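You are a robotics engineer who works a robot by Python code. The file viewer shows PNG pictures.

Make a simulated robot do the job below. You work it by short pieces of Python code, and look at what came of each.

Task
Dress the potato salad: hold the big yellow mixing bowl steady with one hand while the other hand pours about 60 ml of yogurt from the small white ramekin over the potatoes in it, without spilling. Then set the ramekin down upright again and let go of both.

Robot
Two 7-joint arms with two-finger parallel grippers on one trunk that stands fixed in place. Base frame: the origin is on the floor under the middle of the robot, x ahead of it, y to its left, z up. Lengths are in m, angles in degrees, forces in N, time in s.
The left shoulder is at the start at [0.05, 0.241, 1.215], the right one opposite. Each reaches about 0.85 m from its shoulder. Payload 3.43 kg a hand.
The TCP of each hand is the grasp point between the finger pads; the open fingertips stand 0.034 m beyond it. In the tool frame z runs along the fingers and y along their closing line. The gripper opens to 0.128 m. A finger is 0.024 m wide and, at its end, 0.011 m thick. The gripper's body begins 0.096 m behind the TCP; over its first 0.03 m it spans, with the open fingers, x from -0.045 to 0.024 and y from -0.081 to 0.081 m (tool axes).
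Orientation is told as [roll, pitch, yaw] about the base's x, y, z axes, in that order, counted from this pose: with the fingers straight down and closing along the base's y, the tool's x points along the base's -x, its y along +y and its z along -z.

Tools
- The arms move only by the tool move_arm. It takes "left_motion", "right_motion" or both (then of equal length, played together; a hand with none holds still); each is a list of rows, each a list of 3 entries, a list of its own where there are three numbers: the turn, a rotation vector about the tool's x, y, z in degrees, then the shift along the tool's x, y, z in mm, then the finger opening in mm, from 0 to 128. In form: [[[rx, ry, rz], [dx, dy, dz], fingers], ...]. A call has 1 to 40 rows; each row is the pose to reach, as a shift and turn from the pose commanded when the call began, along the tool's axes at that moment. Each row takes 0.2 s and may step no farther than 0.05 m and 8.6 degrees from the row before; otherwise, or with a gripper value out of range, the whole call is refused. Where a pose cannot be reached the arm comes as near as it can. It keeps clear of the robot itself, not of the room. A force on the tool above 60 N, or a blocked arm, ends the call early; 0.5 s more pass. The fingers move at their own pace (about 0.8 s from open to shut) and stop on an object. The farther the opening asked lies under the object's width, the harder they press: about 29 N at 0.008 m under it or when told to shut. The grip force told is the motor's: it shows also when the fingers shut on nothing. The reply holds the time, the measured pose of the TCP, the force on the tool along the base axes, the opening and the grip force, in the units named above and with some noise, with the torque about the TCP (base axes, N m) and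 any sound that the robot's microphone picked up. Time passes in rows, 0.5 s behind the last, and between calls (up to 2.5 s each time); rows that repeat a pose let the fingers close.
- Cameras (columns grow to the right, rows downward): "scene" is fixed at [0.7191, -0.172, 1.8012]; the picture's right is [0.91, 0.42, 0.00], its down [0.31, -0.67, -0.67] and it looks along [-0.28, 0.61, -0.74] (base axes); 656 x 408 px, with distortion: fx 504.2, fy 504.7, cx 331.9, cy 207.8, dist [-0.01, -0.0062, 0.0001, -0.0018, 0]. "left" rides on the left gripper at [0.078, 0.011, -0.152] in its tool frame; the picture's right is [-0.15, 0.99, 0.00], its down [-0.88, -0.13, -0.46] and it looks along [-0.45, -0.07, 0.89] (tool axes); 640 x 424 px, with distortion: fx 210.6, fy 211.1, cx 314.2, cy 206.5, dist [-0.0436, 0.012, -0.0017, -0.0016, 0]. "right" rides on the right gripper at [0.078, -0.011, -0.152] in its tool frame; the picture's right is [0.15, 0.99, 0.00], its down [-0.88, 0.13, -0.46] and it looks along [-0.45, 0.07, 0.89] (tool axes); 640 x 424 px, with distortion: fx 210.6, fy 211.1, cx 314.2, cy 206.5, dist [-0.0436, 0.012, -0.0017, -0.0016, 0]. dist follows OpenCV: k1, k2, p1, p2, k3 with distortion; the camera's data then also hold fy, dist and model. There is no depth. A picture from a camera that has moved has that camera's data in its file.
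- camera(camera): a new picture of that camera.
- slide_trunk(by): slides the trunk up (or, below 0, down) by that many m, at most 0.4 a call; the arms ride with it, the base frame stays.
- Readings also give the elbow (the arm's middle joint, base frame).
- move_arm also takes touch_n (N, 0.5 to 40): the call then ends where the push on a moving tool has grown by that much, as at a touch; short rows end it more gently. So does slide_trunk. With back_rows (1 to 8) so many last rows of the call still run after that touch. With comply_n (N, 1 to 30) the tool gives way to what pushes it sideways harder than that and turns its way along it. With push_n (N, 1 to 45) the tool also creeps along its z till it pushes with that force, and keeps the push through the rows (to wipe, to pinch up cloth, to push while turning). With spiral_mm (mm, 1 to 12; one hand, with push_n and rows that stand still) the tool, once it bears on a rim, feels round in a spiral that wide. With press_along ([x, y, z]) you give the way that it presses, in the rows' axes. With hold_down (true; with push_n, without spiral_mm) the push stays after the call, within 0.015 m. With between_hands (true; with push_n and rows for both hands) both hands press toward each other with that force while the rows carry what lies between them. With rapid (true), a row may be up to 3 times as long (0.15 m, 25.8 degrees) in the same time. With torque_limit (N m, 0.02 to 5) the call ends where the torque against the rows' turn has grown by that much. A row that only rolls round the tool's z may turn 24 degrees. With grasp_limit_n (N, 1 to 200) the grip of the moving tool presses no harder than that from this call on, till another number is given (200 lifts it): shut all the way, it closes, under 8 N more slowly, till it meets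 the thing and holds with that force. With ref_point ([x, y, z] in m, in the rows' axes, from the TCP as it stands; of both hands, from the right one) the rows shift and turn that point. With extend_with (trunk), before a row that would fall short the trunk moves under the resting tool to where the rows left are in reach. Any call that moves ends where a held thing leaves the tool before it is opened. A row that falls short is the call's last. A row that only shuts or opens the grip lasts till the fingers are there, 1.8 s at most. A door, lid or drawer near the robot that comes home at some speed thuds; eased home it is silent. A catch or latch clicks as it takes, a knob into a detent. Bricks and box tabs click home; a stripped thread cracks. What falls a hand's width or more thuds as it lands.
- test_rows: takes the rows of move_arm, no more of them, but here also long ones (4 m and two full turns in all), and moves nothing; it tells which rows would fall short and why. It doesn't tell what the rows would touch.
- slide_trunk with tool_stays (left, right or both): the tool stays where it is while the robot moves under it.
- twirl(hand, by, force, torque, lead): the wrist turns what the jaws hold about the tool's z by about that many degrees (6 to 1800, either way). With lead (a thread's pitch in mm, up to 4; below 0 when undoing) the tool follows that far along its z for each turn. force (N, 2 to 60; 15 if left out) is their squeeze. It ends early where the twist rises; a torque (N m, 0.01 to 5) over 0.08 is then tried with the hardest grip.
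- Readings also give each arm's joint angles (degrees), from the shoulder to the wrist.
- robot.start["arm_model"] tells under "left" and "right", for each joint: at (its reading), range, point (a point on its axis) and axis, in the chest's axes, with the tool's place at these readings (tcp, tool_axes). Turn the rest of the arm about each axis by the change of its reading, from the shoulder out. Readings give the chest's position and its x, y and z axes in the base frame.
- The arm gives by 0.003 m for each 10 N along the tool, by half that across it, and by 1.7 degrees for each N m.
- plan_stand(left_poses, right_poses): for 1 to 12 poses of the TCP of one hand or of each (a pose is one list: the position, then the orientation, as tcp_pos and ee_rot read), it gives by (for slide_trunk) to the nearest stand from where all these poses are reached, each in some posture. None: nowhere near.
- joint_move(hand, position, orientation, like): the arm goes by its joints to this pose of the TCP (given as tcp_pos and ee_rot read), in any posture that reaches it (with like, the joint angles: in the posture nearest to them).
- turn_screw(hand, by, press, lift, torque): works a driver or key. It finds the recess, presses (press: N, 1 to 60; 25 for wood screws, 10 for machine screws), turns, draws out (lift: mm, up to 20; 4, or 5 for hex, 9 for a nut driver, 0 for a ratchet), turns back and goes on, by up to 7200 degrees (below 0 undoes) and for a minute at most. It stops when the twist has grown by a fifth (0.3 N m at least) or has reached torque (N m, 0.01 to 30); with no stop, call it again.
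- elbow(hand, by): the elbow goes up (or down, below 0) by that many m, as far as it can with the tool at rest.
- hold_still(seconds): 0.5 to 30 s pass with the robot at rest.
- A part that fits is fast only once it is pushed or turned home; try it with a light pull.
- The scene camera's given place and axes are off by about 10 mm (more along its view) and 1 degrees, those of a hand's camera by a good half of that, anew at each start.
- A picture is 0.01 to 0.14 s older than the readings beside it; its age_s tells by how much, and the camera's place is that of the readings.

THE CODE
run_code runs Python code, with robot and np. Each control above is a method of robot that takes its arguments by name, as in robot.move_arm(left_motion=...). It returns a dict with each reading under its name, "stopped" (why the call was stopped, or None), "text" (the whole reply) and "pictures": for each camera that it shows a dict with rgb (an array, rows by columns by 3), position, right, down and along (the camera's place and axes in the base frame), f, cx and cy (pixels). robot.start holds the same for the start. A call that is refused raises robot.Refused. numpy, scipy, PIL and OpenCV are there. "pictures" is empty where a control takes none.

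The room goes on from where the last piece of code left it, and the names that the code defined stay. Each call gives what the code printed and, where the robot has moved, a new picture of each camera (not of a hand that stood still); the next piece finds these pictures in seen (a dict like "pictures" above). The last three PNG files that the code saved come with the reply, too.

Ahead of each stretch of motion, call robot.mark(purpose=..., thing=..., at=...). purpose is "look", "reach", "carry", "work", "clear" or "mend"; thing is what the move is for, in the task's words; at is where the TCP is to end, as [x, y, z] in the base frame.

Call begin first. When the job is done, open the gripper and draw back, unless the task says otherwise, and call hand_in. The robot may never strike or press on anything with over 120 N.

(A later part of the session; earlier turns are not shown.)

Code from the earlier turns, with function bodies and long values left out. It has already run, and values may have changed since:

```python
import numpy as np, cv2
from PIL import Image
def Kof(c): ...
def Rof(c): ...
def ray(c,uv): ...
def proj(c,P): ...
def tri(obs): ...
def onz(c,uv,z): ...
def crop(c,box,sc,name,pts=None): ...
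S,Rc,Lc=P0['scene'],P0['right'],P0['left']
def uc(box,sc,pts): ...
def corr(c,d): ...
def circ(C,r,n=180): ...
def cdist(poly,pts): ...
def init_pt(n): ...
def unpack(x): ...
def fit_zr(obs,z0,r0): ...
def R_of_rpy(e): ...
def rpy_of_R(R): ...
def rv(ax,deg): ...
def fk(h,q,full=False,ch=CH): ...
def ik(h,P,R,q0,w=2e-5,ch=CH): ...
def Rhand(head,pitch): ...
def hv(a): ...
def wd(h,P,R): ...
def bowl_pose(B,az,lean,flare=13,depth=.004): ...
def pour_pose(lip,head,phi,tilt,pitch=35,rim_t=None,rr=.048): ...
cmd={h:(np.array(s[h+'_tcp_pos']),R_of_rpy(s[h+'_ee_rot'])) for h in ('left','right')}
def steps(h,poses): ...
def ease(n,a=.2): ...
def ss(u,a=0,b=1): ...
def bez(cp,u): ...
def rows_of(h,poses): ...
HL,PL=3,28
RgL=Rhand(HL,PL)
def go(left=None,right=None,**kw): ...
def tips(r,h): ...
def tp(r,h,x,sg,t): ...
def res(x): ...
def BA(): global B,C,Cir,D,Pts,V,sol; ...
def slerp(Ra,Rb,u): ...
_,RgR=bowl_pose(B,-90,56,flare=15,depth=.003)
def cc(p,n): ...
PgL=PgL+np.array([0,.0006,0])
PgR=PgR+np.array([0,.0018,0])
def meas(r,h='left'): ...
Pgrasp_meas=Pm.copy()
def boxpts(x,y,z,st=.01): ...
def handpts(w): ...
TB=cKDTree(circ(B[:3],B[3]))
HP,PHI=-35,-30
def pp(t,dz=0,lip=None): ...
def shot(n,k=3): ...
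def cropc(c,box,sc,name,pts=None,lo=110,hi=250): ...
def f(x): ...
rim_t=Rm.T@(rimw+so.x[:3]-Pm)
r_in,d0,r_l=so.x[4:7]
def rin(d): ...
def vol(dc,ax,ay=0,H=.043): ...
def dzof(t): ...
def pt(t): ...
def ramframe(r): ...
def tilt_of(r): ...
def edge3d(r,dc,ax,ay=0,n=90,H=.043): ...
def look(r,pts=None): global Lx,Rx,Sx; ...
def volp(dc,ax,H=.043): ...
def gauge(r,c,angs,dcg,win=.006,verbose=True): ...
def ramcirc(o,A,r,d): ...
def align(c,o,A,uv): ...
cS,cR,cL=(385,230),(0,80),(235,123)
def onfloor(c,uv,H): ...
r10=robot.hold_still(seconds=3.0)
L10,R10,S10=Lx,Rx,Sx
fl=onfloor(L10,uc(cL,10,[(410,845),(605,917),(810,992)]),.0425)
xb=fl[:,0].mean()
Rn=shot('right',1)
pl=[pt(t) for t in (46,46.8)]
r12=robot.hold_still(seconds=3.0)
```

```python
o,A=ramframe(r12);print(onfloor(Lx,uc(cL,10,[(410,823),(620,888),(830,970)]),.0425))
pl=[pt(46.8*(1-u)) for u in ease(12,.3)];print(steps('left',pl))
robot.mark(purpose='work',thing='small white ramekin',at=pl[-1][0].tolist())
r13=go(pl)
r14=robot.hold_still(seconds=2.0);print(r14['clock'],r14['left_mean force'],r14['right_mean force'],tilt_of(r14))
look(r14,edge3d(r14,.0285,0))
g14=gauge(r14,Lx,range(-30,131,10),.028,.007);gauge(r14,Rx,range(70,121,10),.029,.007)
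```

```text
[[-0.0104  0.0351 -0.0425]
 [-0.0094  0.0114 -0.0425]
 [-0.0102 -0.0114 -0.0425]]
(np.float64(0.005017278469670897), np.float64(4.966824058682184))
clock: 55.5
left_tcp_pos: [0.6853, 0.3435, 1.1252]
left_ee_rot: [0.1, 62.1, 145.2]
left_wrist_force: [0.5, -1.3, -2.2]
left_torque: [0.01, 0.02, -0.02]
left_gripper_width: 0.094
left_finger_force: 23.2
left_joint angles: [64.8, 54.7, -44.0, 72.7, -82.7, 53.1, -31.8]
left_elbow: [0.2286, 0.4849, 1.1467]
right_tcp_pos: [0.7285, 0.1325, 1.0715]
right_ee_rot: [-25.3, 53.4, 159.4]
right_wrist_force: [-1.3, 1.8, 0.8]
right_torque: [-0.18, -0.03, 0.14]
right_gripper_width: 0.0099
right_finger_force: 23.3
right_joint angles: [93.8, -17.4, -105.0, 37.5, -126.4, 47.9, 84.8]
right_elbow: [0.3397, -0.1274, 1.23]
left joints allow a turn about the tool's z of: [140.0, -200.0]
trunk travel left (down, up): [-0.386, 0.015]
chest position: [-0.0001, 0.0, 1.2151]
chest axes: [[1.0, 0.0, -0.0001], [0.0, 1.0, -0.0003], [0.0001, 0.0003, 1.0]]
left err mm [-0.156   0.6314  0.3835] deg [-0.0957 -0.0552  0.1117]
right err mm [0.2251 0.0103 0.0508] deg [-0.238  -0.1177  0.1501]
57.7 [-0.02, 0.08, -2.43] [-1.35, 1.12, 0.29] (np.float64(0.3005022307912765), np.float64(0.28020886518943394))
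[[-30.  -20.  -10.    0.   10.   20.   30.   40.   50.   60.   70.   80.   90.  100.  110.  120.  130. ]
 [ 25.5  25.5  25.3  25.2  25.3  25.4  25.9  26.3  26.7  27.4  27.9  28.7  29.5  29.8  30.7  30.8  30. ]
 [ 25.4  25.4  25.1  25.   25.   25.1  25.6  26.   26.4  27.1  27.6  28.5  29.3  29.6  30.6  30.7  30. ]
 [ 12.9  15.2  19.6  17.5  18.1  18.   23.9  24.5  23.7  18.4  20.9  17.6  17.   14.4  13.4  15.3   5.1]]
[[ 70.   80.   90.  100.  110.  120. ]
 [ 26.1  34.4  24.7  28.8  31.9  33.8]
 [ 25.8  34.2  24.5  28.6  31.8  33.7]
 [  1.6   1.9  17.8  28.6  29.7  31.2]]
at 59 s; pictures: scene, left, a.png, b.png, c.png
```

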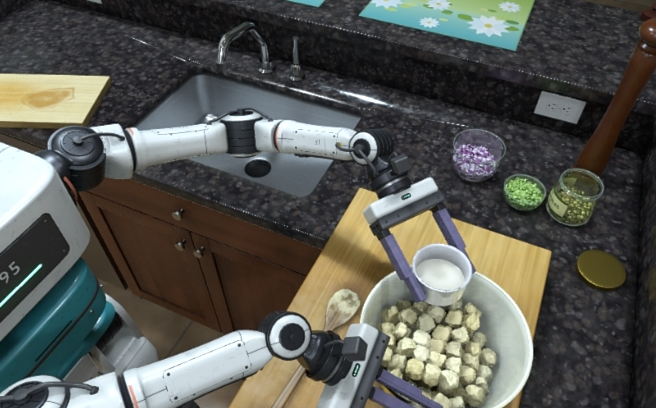

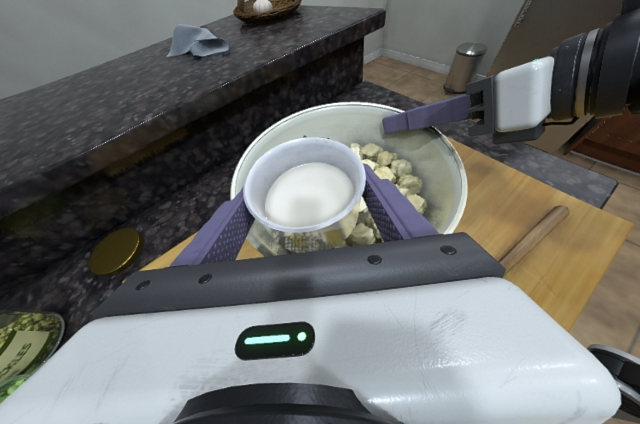

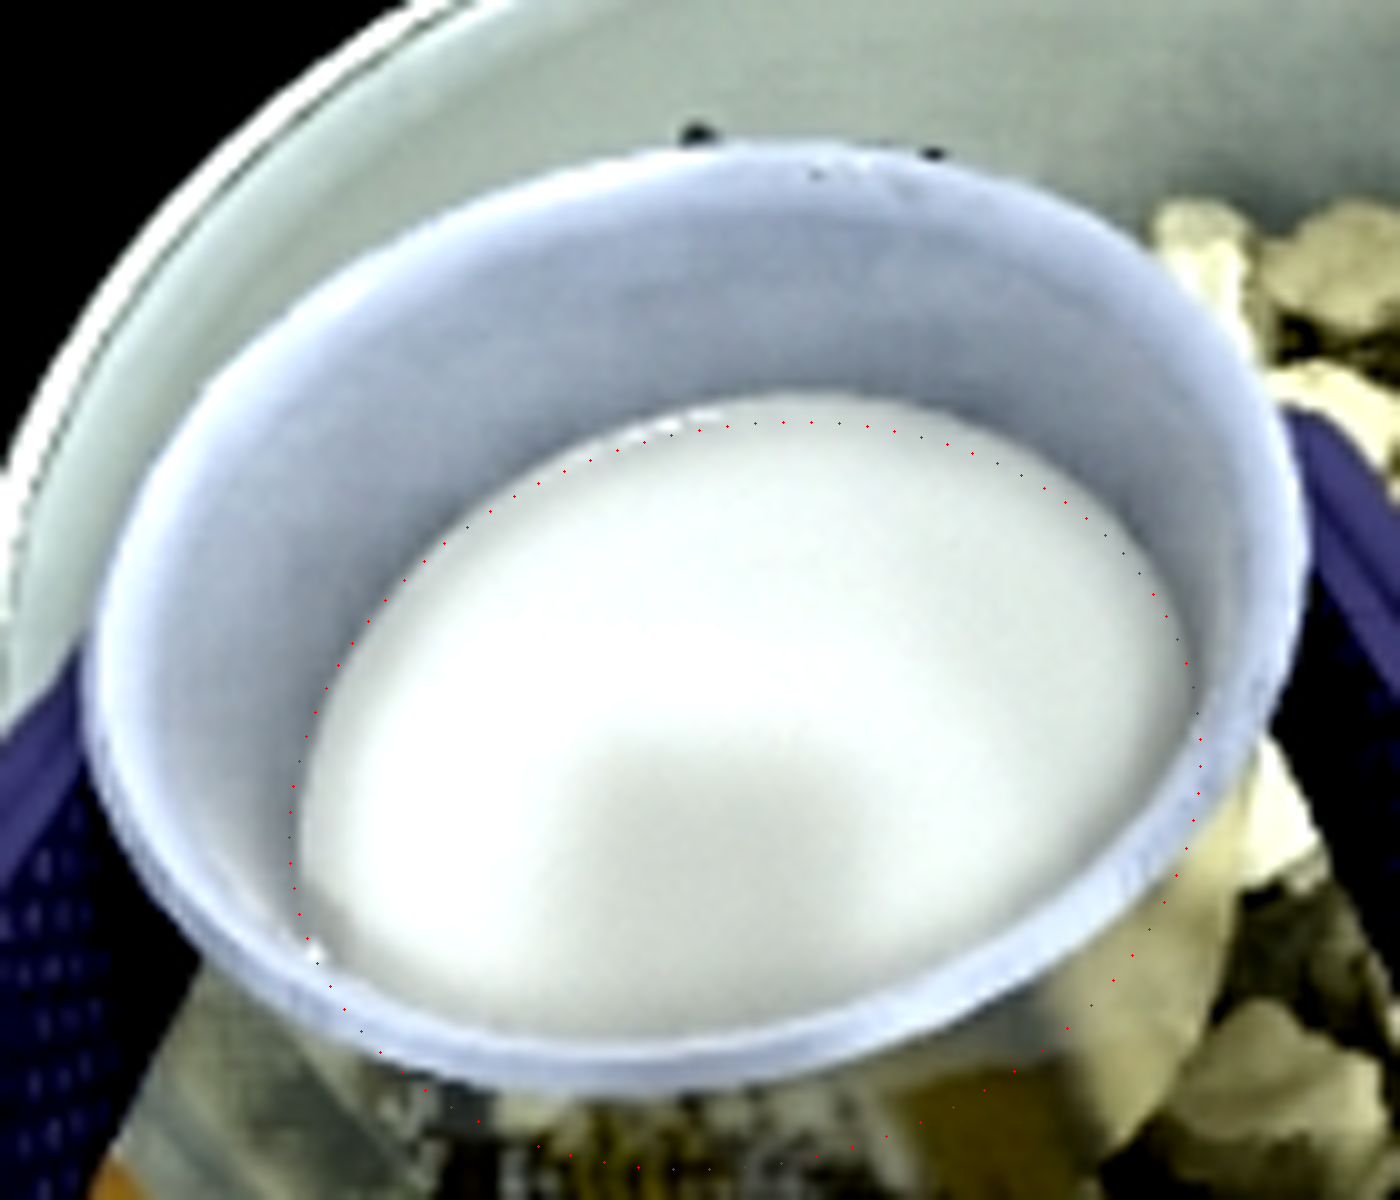

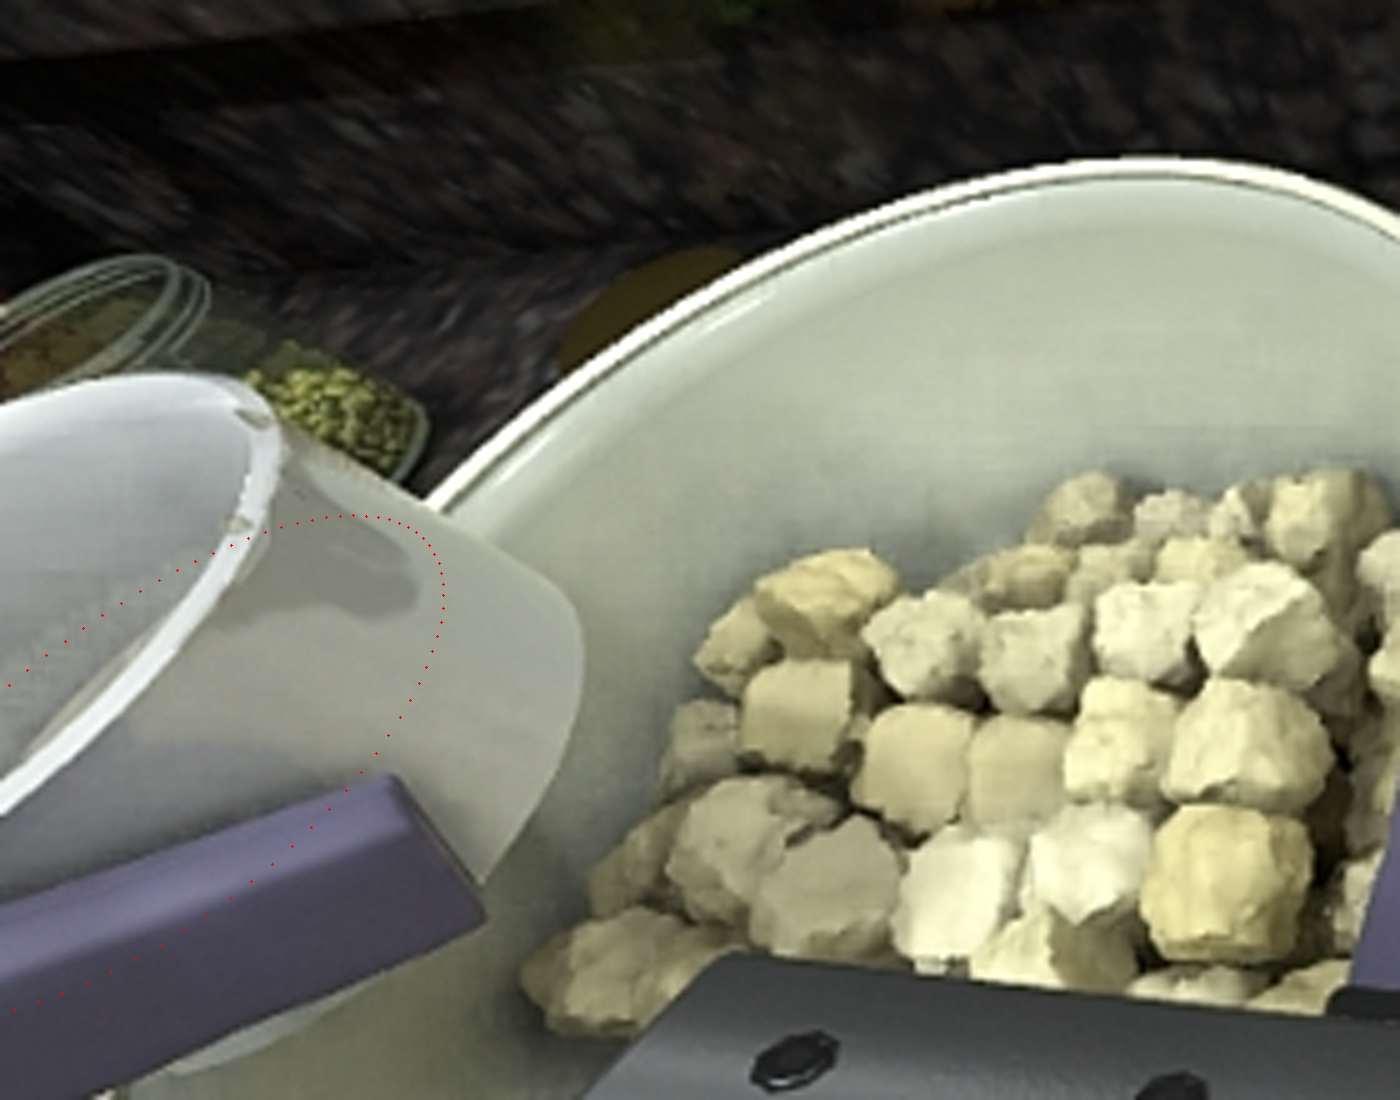

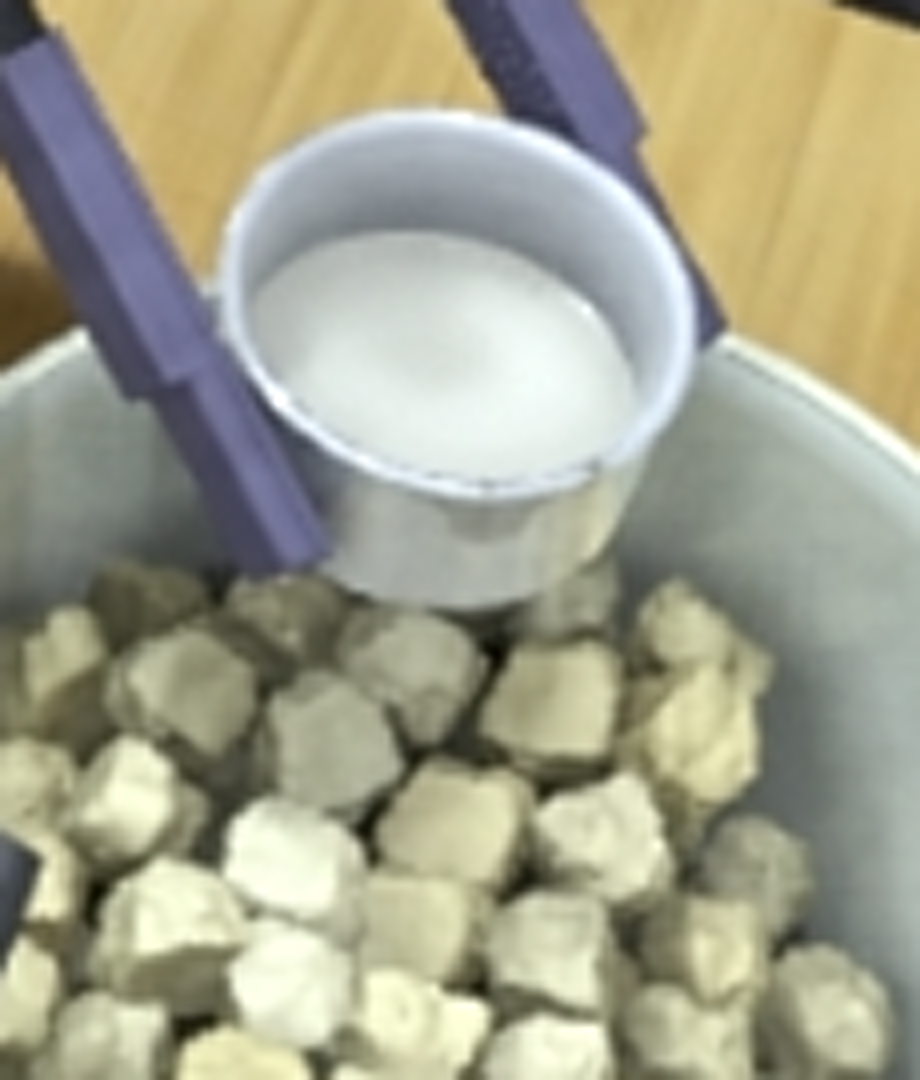

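```python
Ps=cmd['left'][0];N=28
Pd=PgL+np.array([0,0,-.0008])
pl=[(bez([Ps,Ps+[-.04,.07,.04],[.56,.56,1.21],Pd+[0,0,.17],Pd+[0,0,.05],Pd],u),Rhand(HP+(HL-HP)*ss(u,0,.8),PL),0) for u in ease(N,.33)]
print(steps('left',pl))
for P,R,g in pl[1::2]:
    rb=(circ([0,0,-.05],.046,36)@RgL+rim_t)@R.T+P;hp=handpts(.094)@R.T+P;al=np.r_[rb,hp];ob=al[(al[:,0]>.43)&(al[:,1]<.635)]
    print(P,round(TB.query(al)[0].min(),3),round(ob[:,2].min()-.953,3) if len(ob) else None)
t=robot.test_rows(left_motion=rows_of('left',pl));print(t['text'])
if 'every row' in t['text']:
    robot.mark(purpose='carry',thing='small white ramekin',at=Pd.tolist())
    r15=go(pl);print(Pgrasp_meas)
```

```text
(np.float64(0.033473484676482514), np.float64(3.335155127994431))
[0.6822 0.3486 1.128 ] 0.02 0.14
[0.6715 0.3672 1.137 ] 0.028 0.149
[0.6522 0.4011 1.1492] 0.04 0.161
[0.6247 0.4497 1.1588] 0.053 0.171
[0.5928 0.5069 1.16  ] 0.1 0.172
[0.5609 0.5647 1.1503] 0.149 0.163
[0.5316 0.6184 1.1299] 0.196 0.142
[0.5069 0.6643 1.1003] 0.241 0.112
[0.4882 0.6993 1.0642] 0.28 0.085
[0.4761 0.7221 1.0253] 0.31 None
[0.4704 0.733  0.9902] 0.33 None
[0.4688 0.7361 0.9651] 0.341 None
[0.4686 0.7364 0.9515] 0.346 None
[0.4686 0.7364 0.9473] 0.348 None
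every row is in reach
clock: 68.1
left_tcp_pos: [0.469, 0.7355, 0.9471]
left_ee_rot: [0.2, 62.1, -176.9]
left_wrist_force: [0.2, 0.1, -0.4]
left_torque: [0.02, 0.09, 0.01]
left_gripper_width: 0.094
left_finger_force: 23.1
left_joint angles: [52.5, 90.5, -89.2, 59.0, 17.6, 30.1, -103.5]
left_elbow: [0.0637, 0.5491, 1.2052]
right_tcp_pos: [0.7285, 0.1324, 1.0716]
right_ee_rot: [-25.3, 53.3, 159.5]
right_wrist_force: [-0.7, 0.7, -0.3]
right_torque: [-0.07, -0.02, 0.31]
right_gripper_width: 0.0099
right_finger_force: 23.2
right_joint angles: [93.8, -17.5, -105.0, 37.4, -126.3, 47.9, 84.8]
right_elbow: [0.3397, -0.1274, 1.23]
left joints allow a turn about the tool's z of: [60.0, -270.0]
trunk travel left (down, up): [-0.386, 0.015]
chest position: [-0.0002, -0.0002, 1.2152]
chest axes: [[1.0, 0.0, 0.0], [0.0, 1.0, -0.0001], [0.0, 0.0001, 1.0]]
left err mm [ 0.4116 -0.9466 -0.2337] deg [-0.0883 -0.1048 -0.0767]
right err mm [ 0.2251 -0.0897  0.1508] deg [-0.2027 -0.0243  0.2502]
[0.4694 0.736  0.9471]
at 68 s; pictures: scene, left
```

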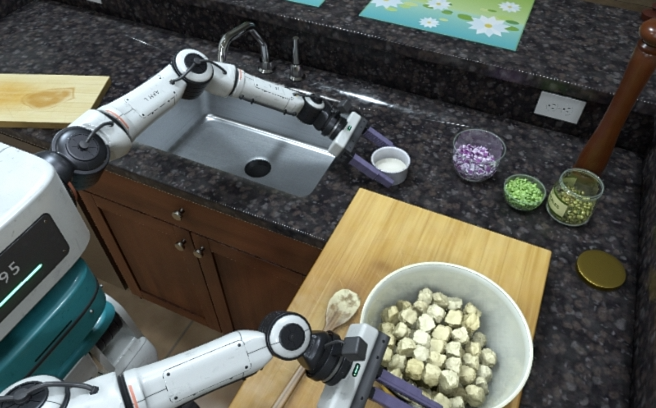

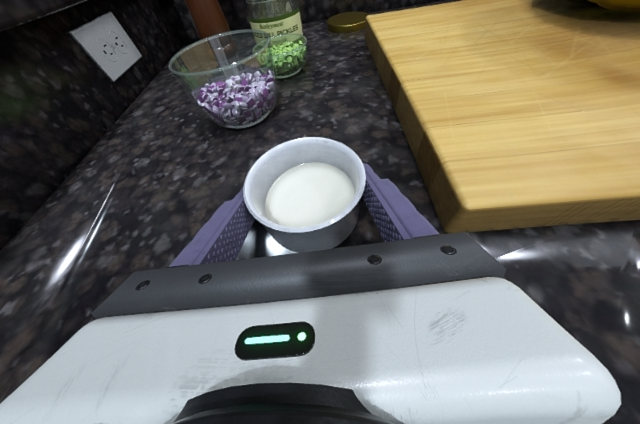

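```python
endL=Pd-.12*RgL[:,2]+np.array([0,0,.07]);endR=PgR+np.array([-.11,-.06,.13])
robot.mark(purpose='clear',thing='small white ramekin and big yellow mixing bowl',at=endL.tolist())
r16=go([(Pd,RgL,128)],[(PgR,RgR,36)])
N=12
pl=[(bez([Pd,Pd-.07*RgL[:,2]+[0,0,.01],endL],u),RgL,128) for u in ease(N,.3)]
pr=[(bez([PgR,PgR+rv([1,0,0],15)@np.array([-.025,0,.08]),endR],u),RgR,36+44*ss(u,.4,.8)) for u in ease(N,.3)]
t=robot.test_rows(left_motion=rows_of('left',pl),right_motion=rows_of('right',pr));print(t['text'])
if r16['left_gripper_width']>.115 and r16['right_gripper_width']>.025 and 'every row' in t['text']:
    r17=go(pl,pr)
```

```text
clock: 69.6
left_tcp_pos: [0.469, 0.7362, 0.9456]
left_ee_rot: [0.1, 62.0, -177.0]
left_wrist_force: [-0.3, -0.8, 0.0]
left_mean force: [0.43, -0.36, 0.76]
left_torque: [0.0, -0.01, 0.0]
left_gripper_width: 0.1278
left_finger_force: 0.1
left_joint angles: [52.4, 90.4, -89.3, 58.9, 17.7, 30.1, -103.6]
left_elbow: [0.0617, 0.553, 1.203]
right_tcp_pos: [0.7287, 0.1318, 1.0718]
right_ee_rot: [-25.6, 53.2, 159.1]
right_wrist_force: [-0.7, 0.0, 0.3]
right_mean force: [-0.19, 0.88, -0.1]
right_torque: [-0.01, 0.02, -0.01]
right_gripper_width: 0.0358
right_finger_force: 0.0
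right_joint angles: [93.8, -17.5, -104.9, 37.3, -126.3, 48.0, 84.9]
right_elbow: [0.3397, -0.1274, 1.23]
left joints allow a turn about the tool's z of: [60.0, -270.0]
right joints allow a turn about the tool's z of: [90.0, -30.0]
trunk travel left (down, up): [-0.386, 0.015]
chest position: [-0.0003, -0.0002, 1.2151]
chest axes: [[1.0, 0.0, 0.0001], [0.0, 1.0, -0.0001], [-0.0001, 0.0001, 1.0]]
left err mm [ 0.4116 -0.2466 -1.7337] deg [-0.0469 -0.0025 -0.0883]
right err mm [ 0.4251 -0.6897  0.3508] deg [0.0006 0.0056 0.0906]
every row is in reach
clock: 72.9
left_tcp_pos: [0.3639, 0.7302, 1.073]
left_ee_rot: [0.0, 62.0, -177.0]
left_wrist_force: [-0.1, -0.1, -0.3]
left_torque: [0.03, 0.0, 0.01]
left_gripper_width: 0.1278
left_finger_force: 0.1
left_joint angles: [48.9, 117.5, -81.6, 80.6, 9.5, 34.0, -92.4]
left_elbow: [-0.0433, 0.5253, 1.299]
right_tcp_pos: [0.6184, 0.0739, 1.2012]
right_ee_rot: [-25.7, 53.4, 159.1]
right_wrist_force: [-0.1, -0.1, 0.7]
right_torque: [-0.01, 0.01, 0.01]
right_gripper_width: 0.0797
right_finger_force: 0.2
right_joint angles: [113.6, 5.3, -98.2, 84.4, -122.2, 68.8, 97.6]
right_elbow: [0.3343, -0.2501, 1.3379]
left joints allow a turn about the tool's z of: [120.0, -300.0]
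right joints allow a turn about the tool's z of: [100.0, -280.0]
trunk travel left (down, up): [-0.386, 0.015]
chest position: [-0.0003, -0.0002, 1.215]
chest axes: [[1.0, 0.0, 0.0001], [0.0, 1.0, -0.0001], [-0.0001, 0.0001, 1.0]]
left err mm [ 1.1201 -0.7014 -0.6702] deg [-0.  0. -0.]
right err mm [ 0.1251  1.4103 -0.2492] deg [-0.0151 -0.2025  0.1708]
at 73 s; pictures: scene, right, left
```

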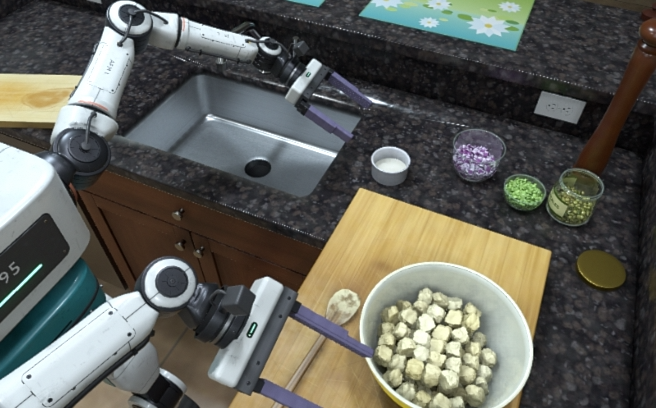

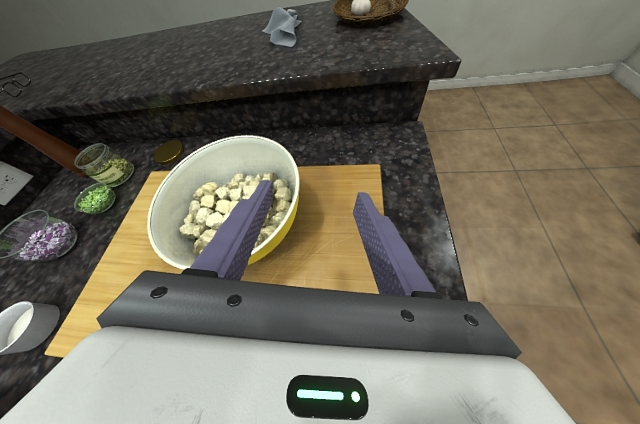

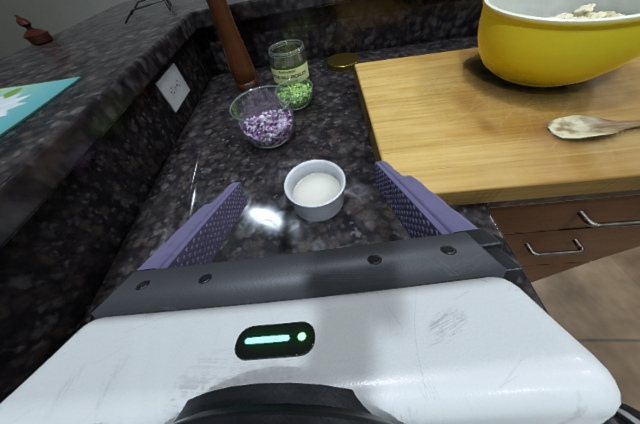

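```python
a=S['rgb'][110:408,290:640];b=seen['scene']['rgb'][110:408,290:640]
Image.fromarray(cv2.resize(np.hstack([a,b]),None,fx=2.4,fy=2.4,interpolation=cv2.INTER_CUBIC)).save('a.png')
```

```text
at 73 s; pictures: a.png
```

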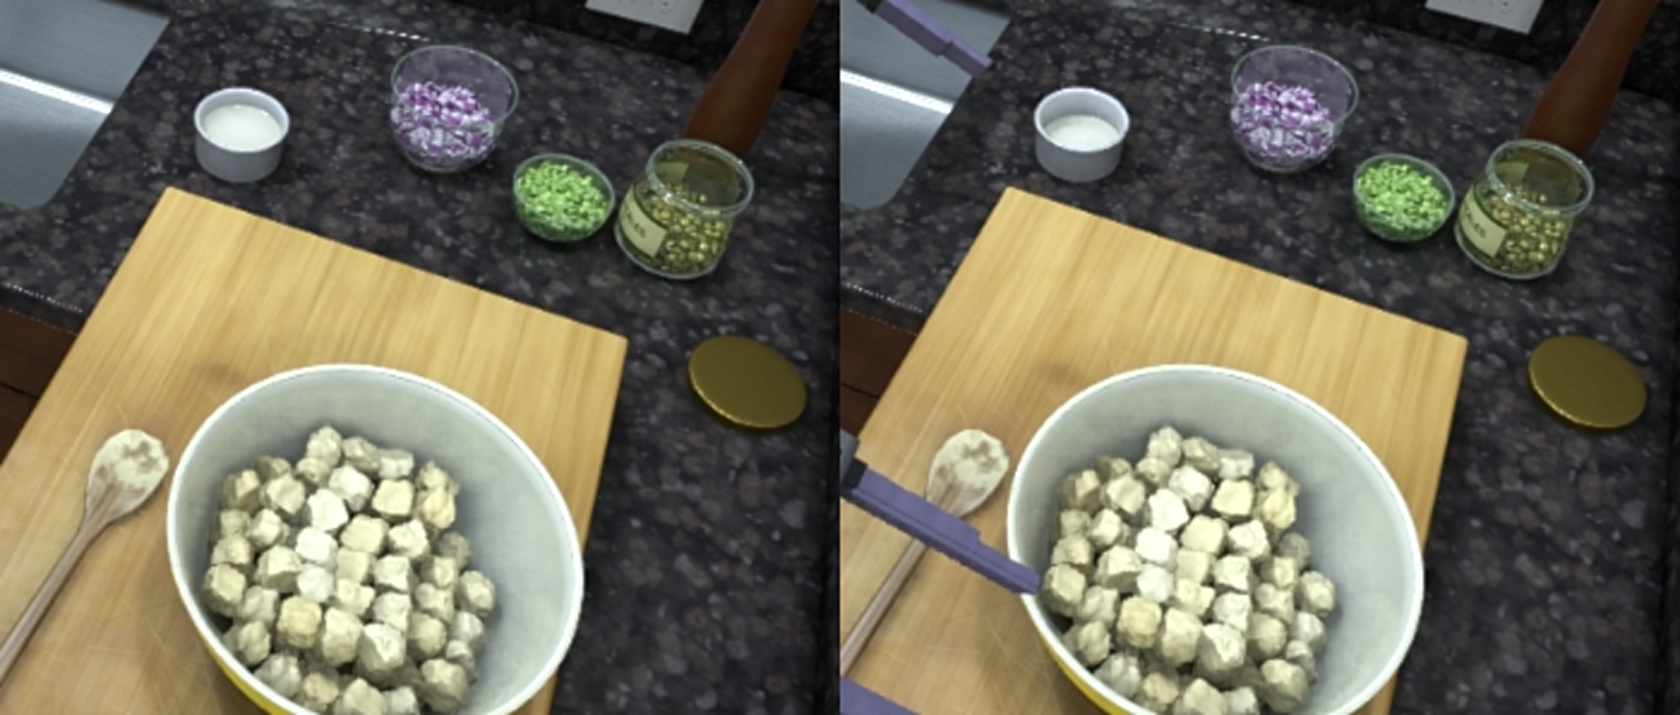

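Request:
hand_in()

```text
Handed in.
```

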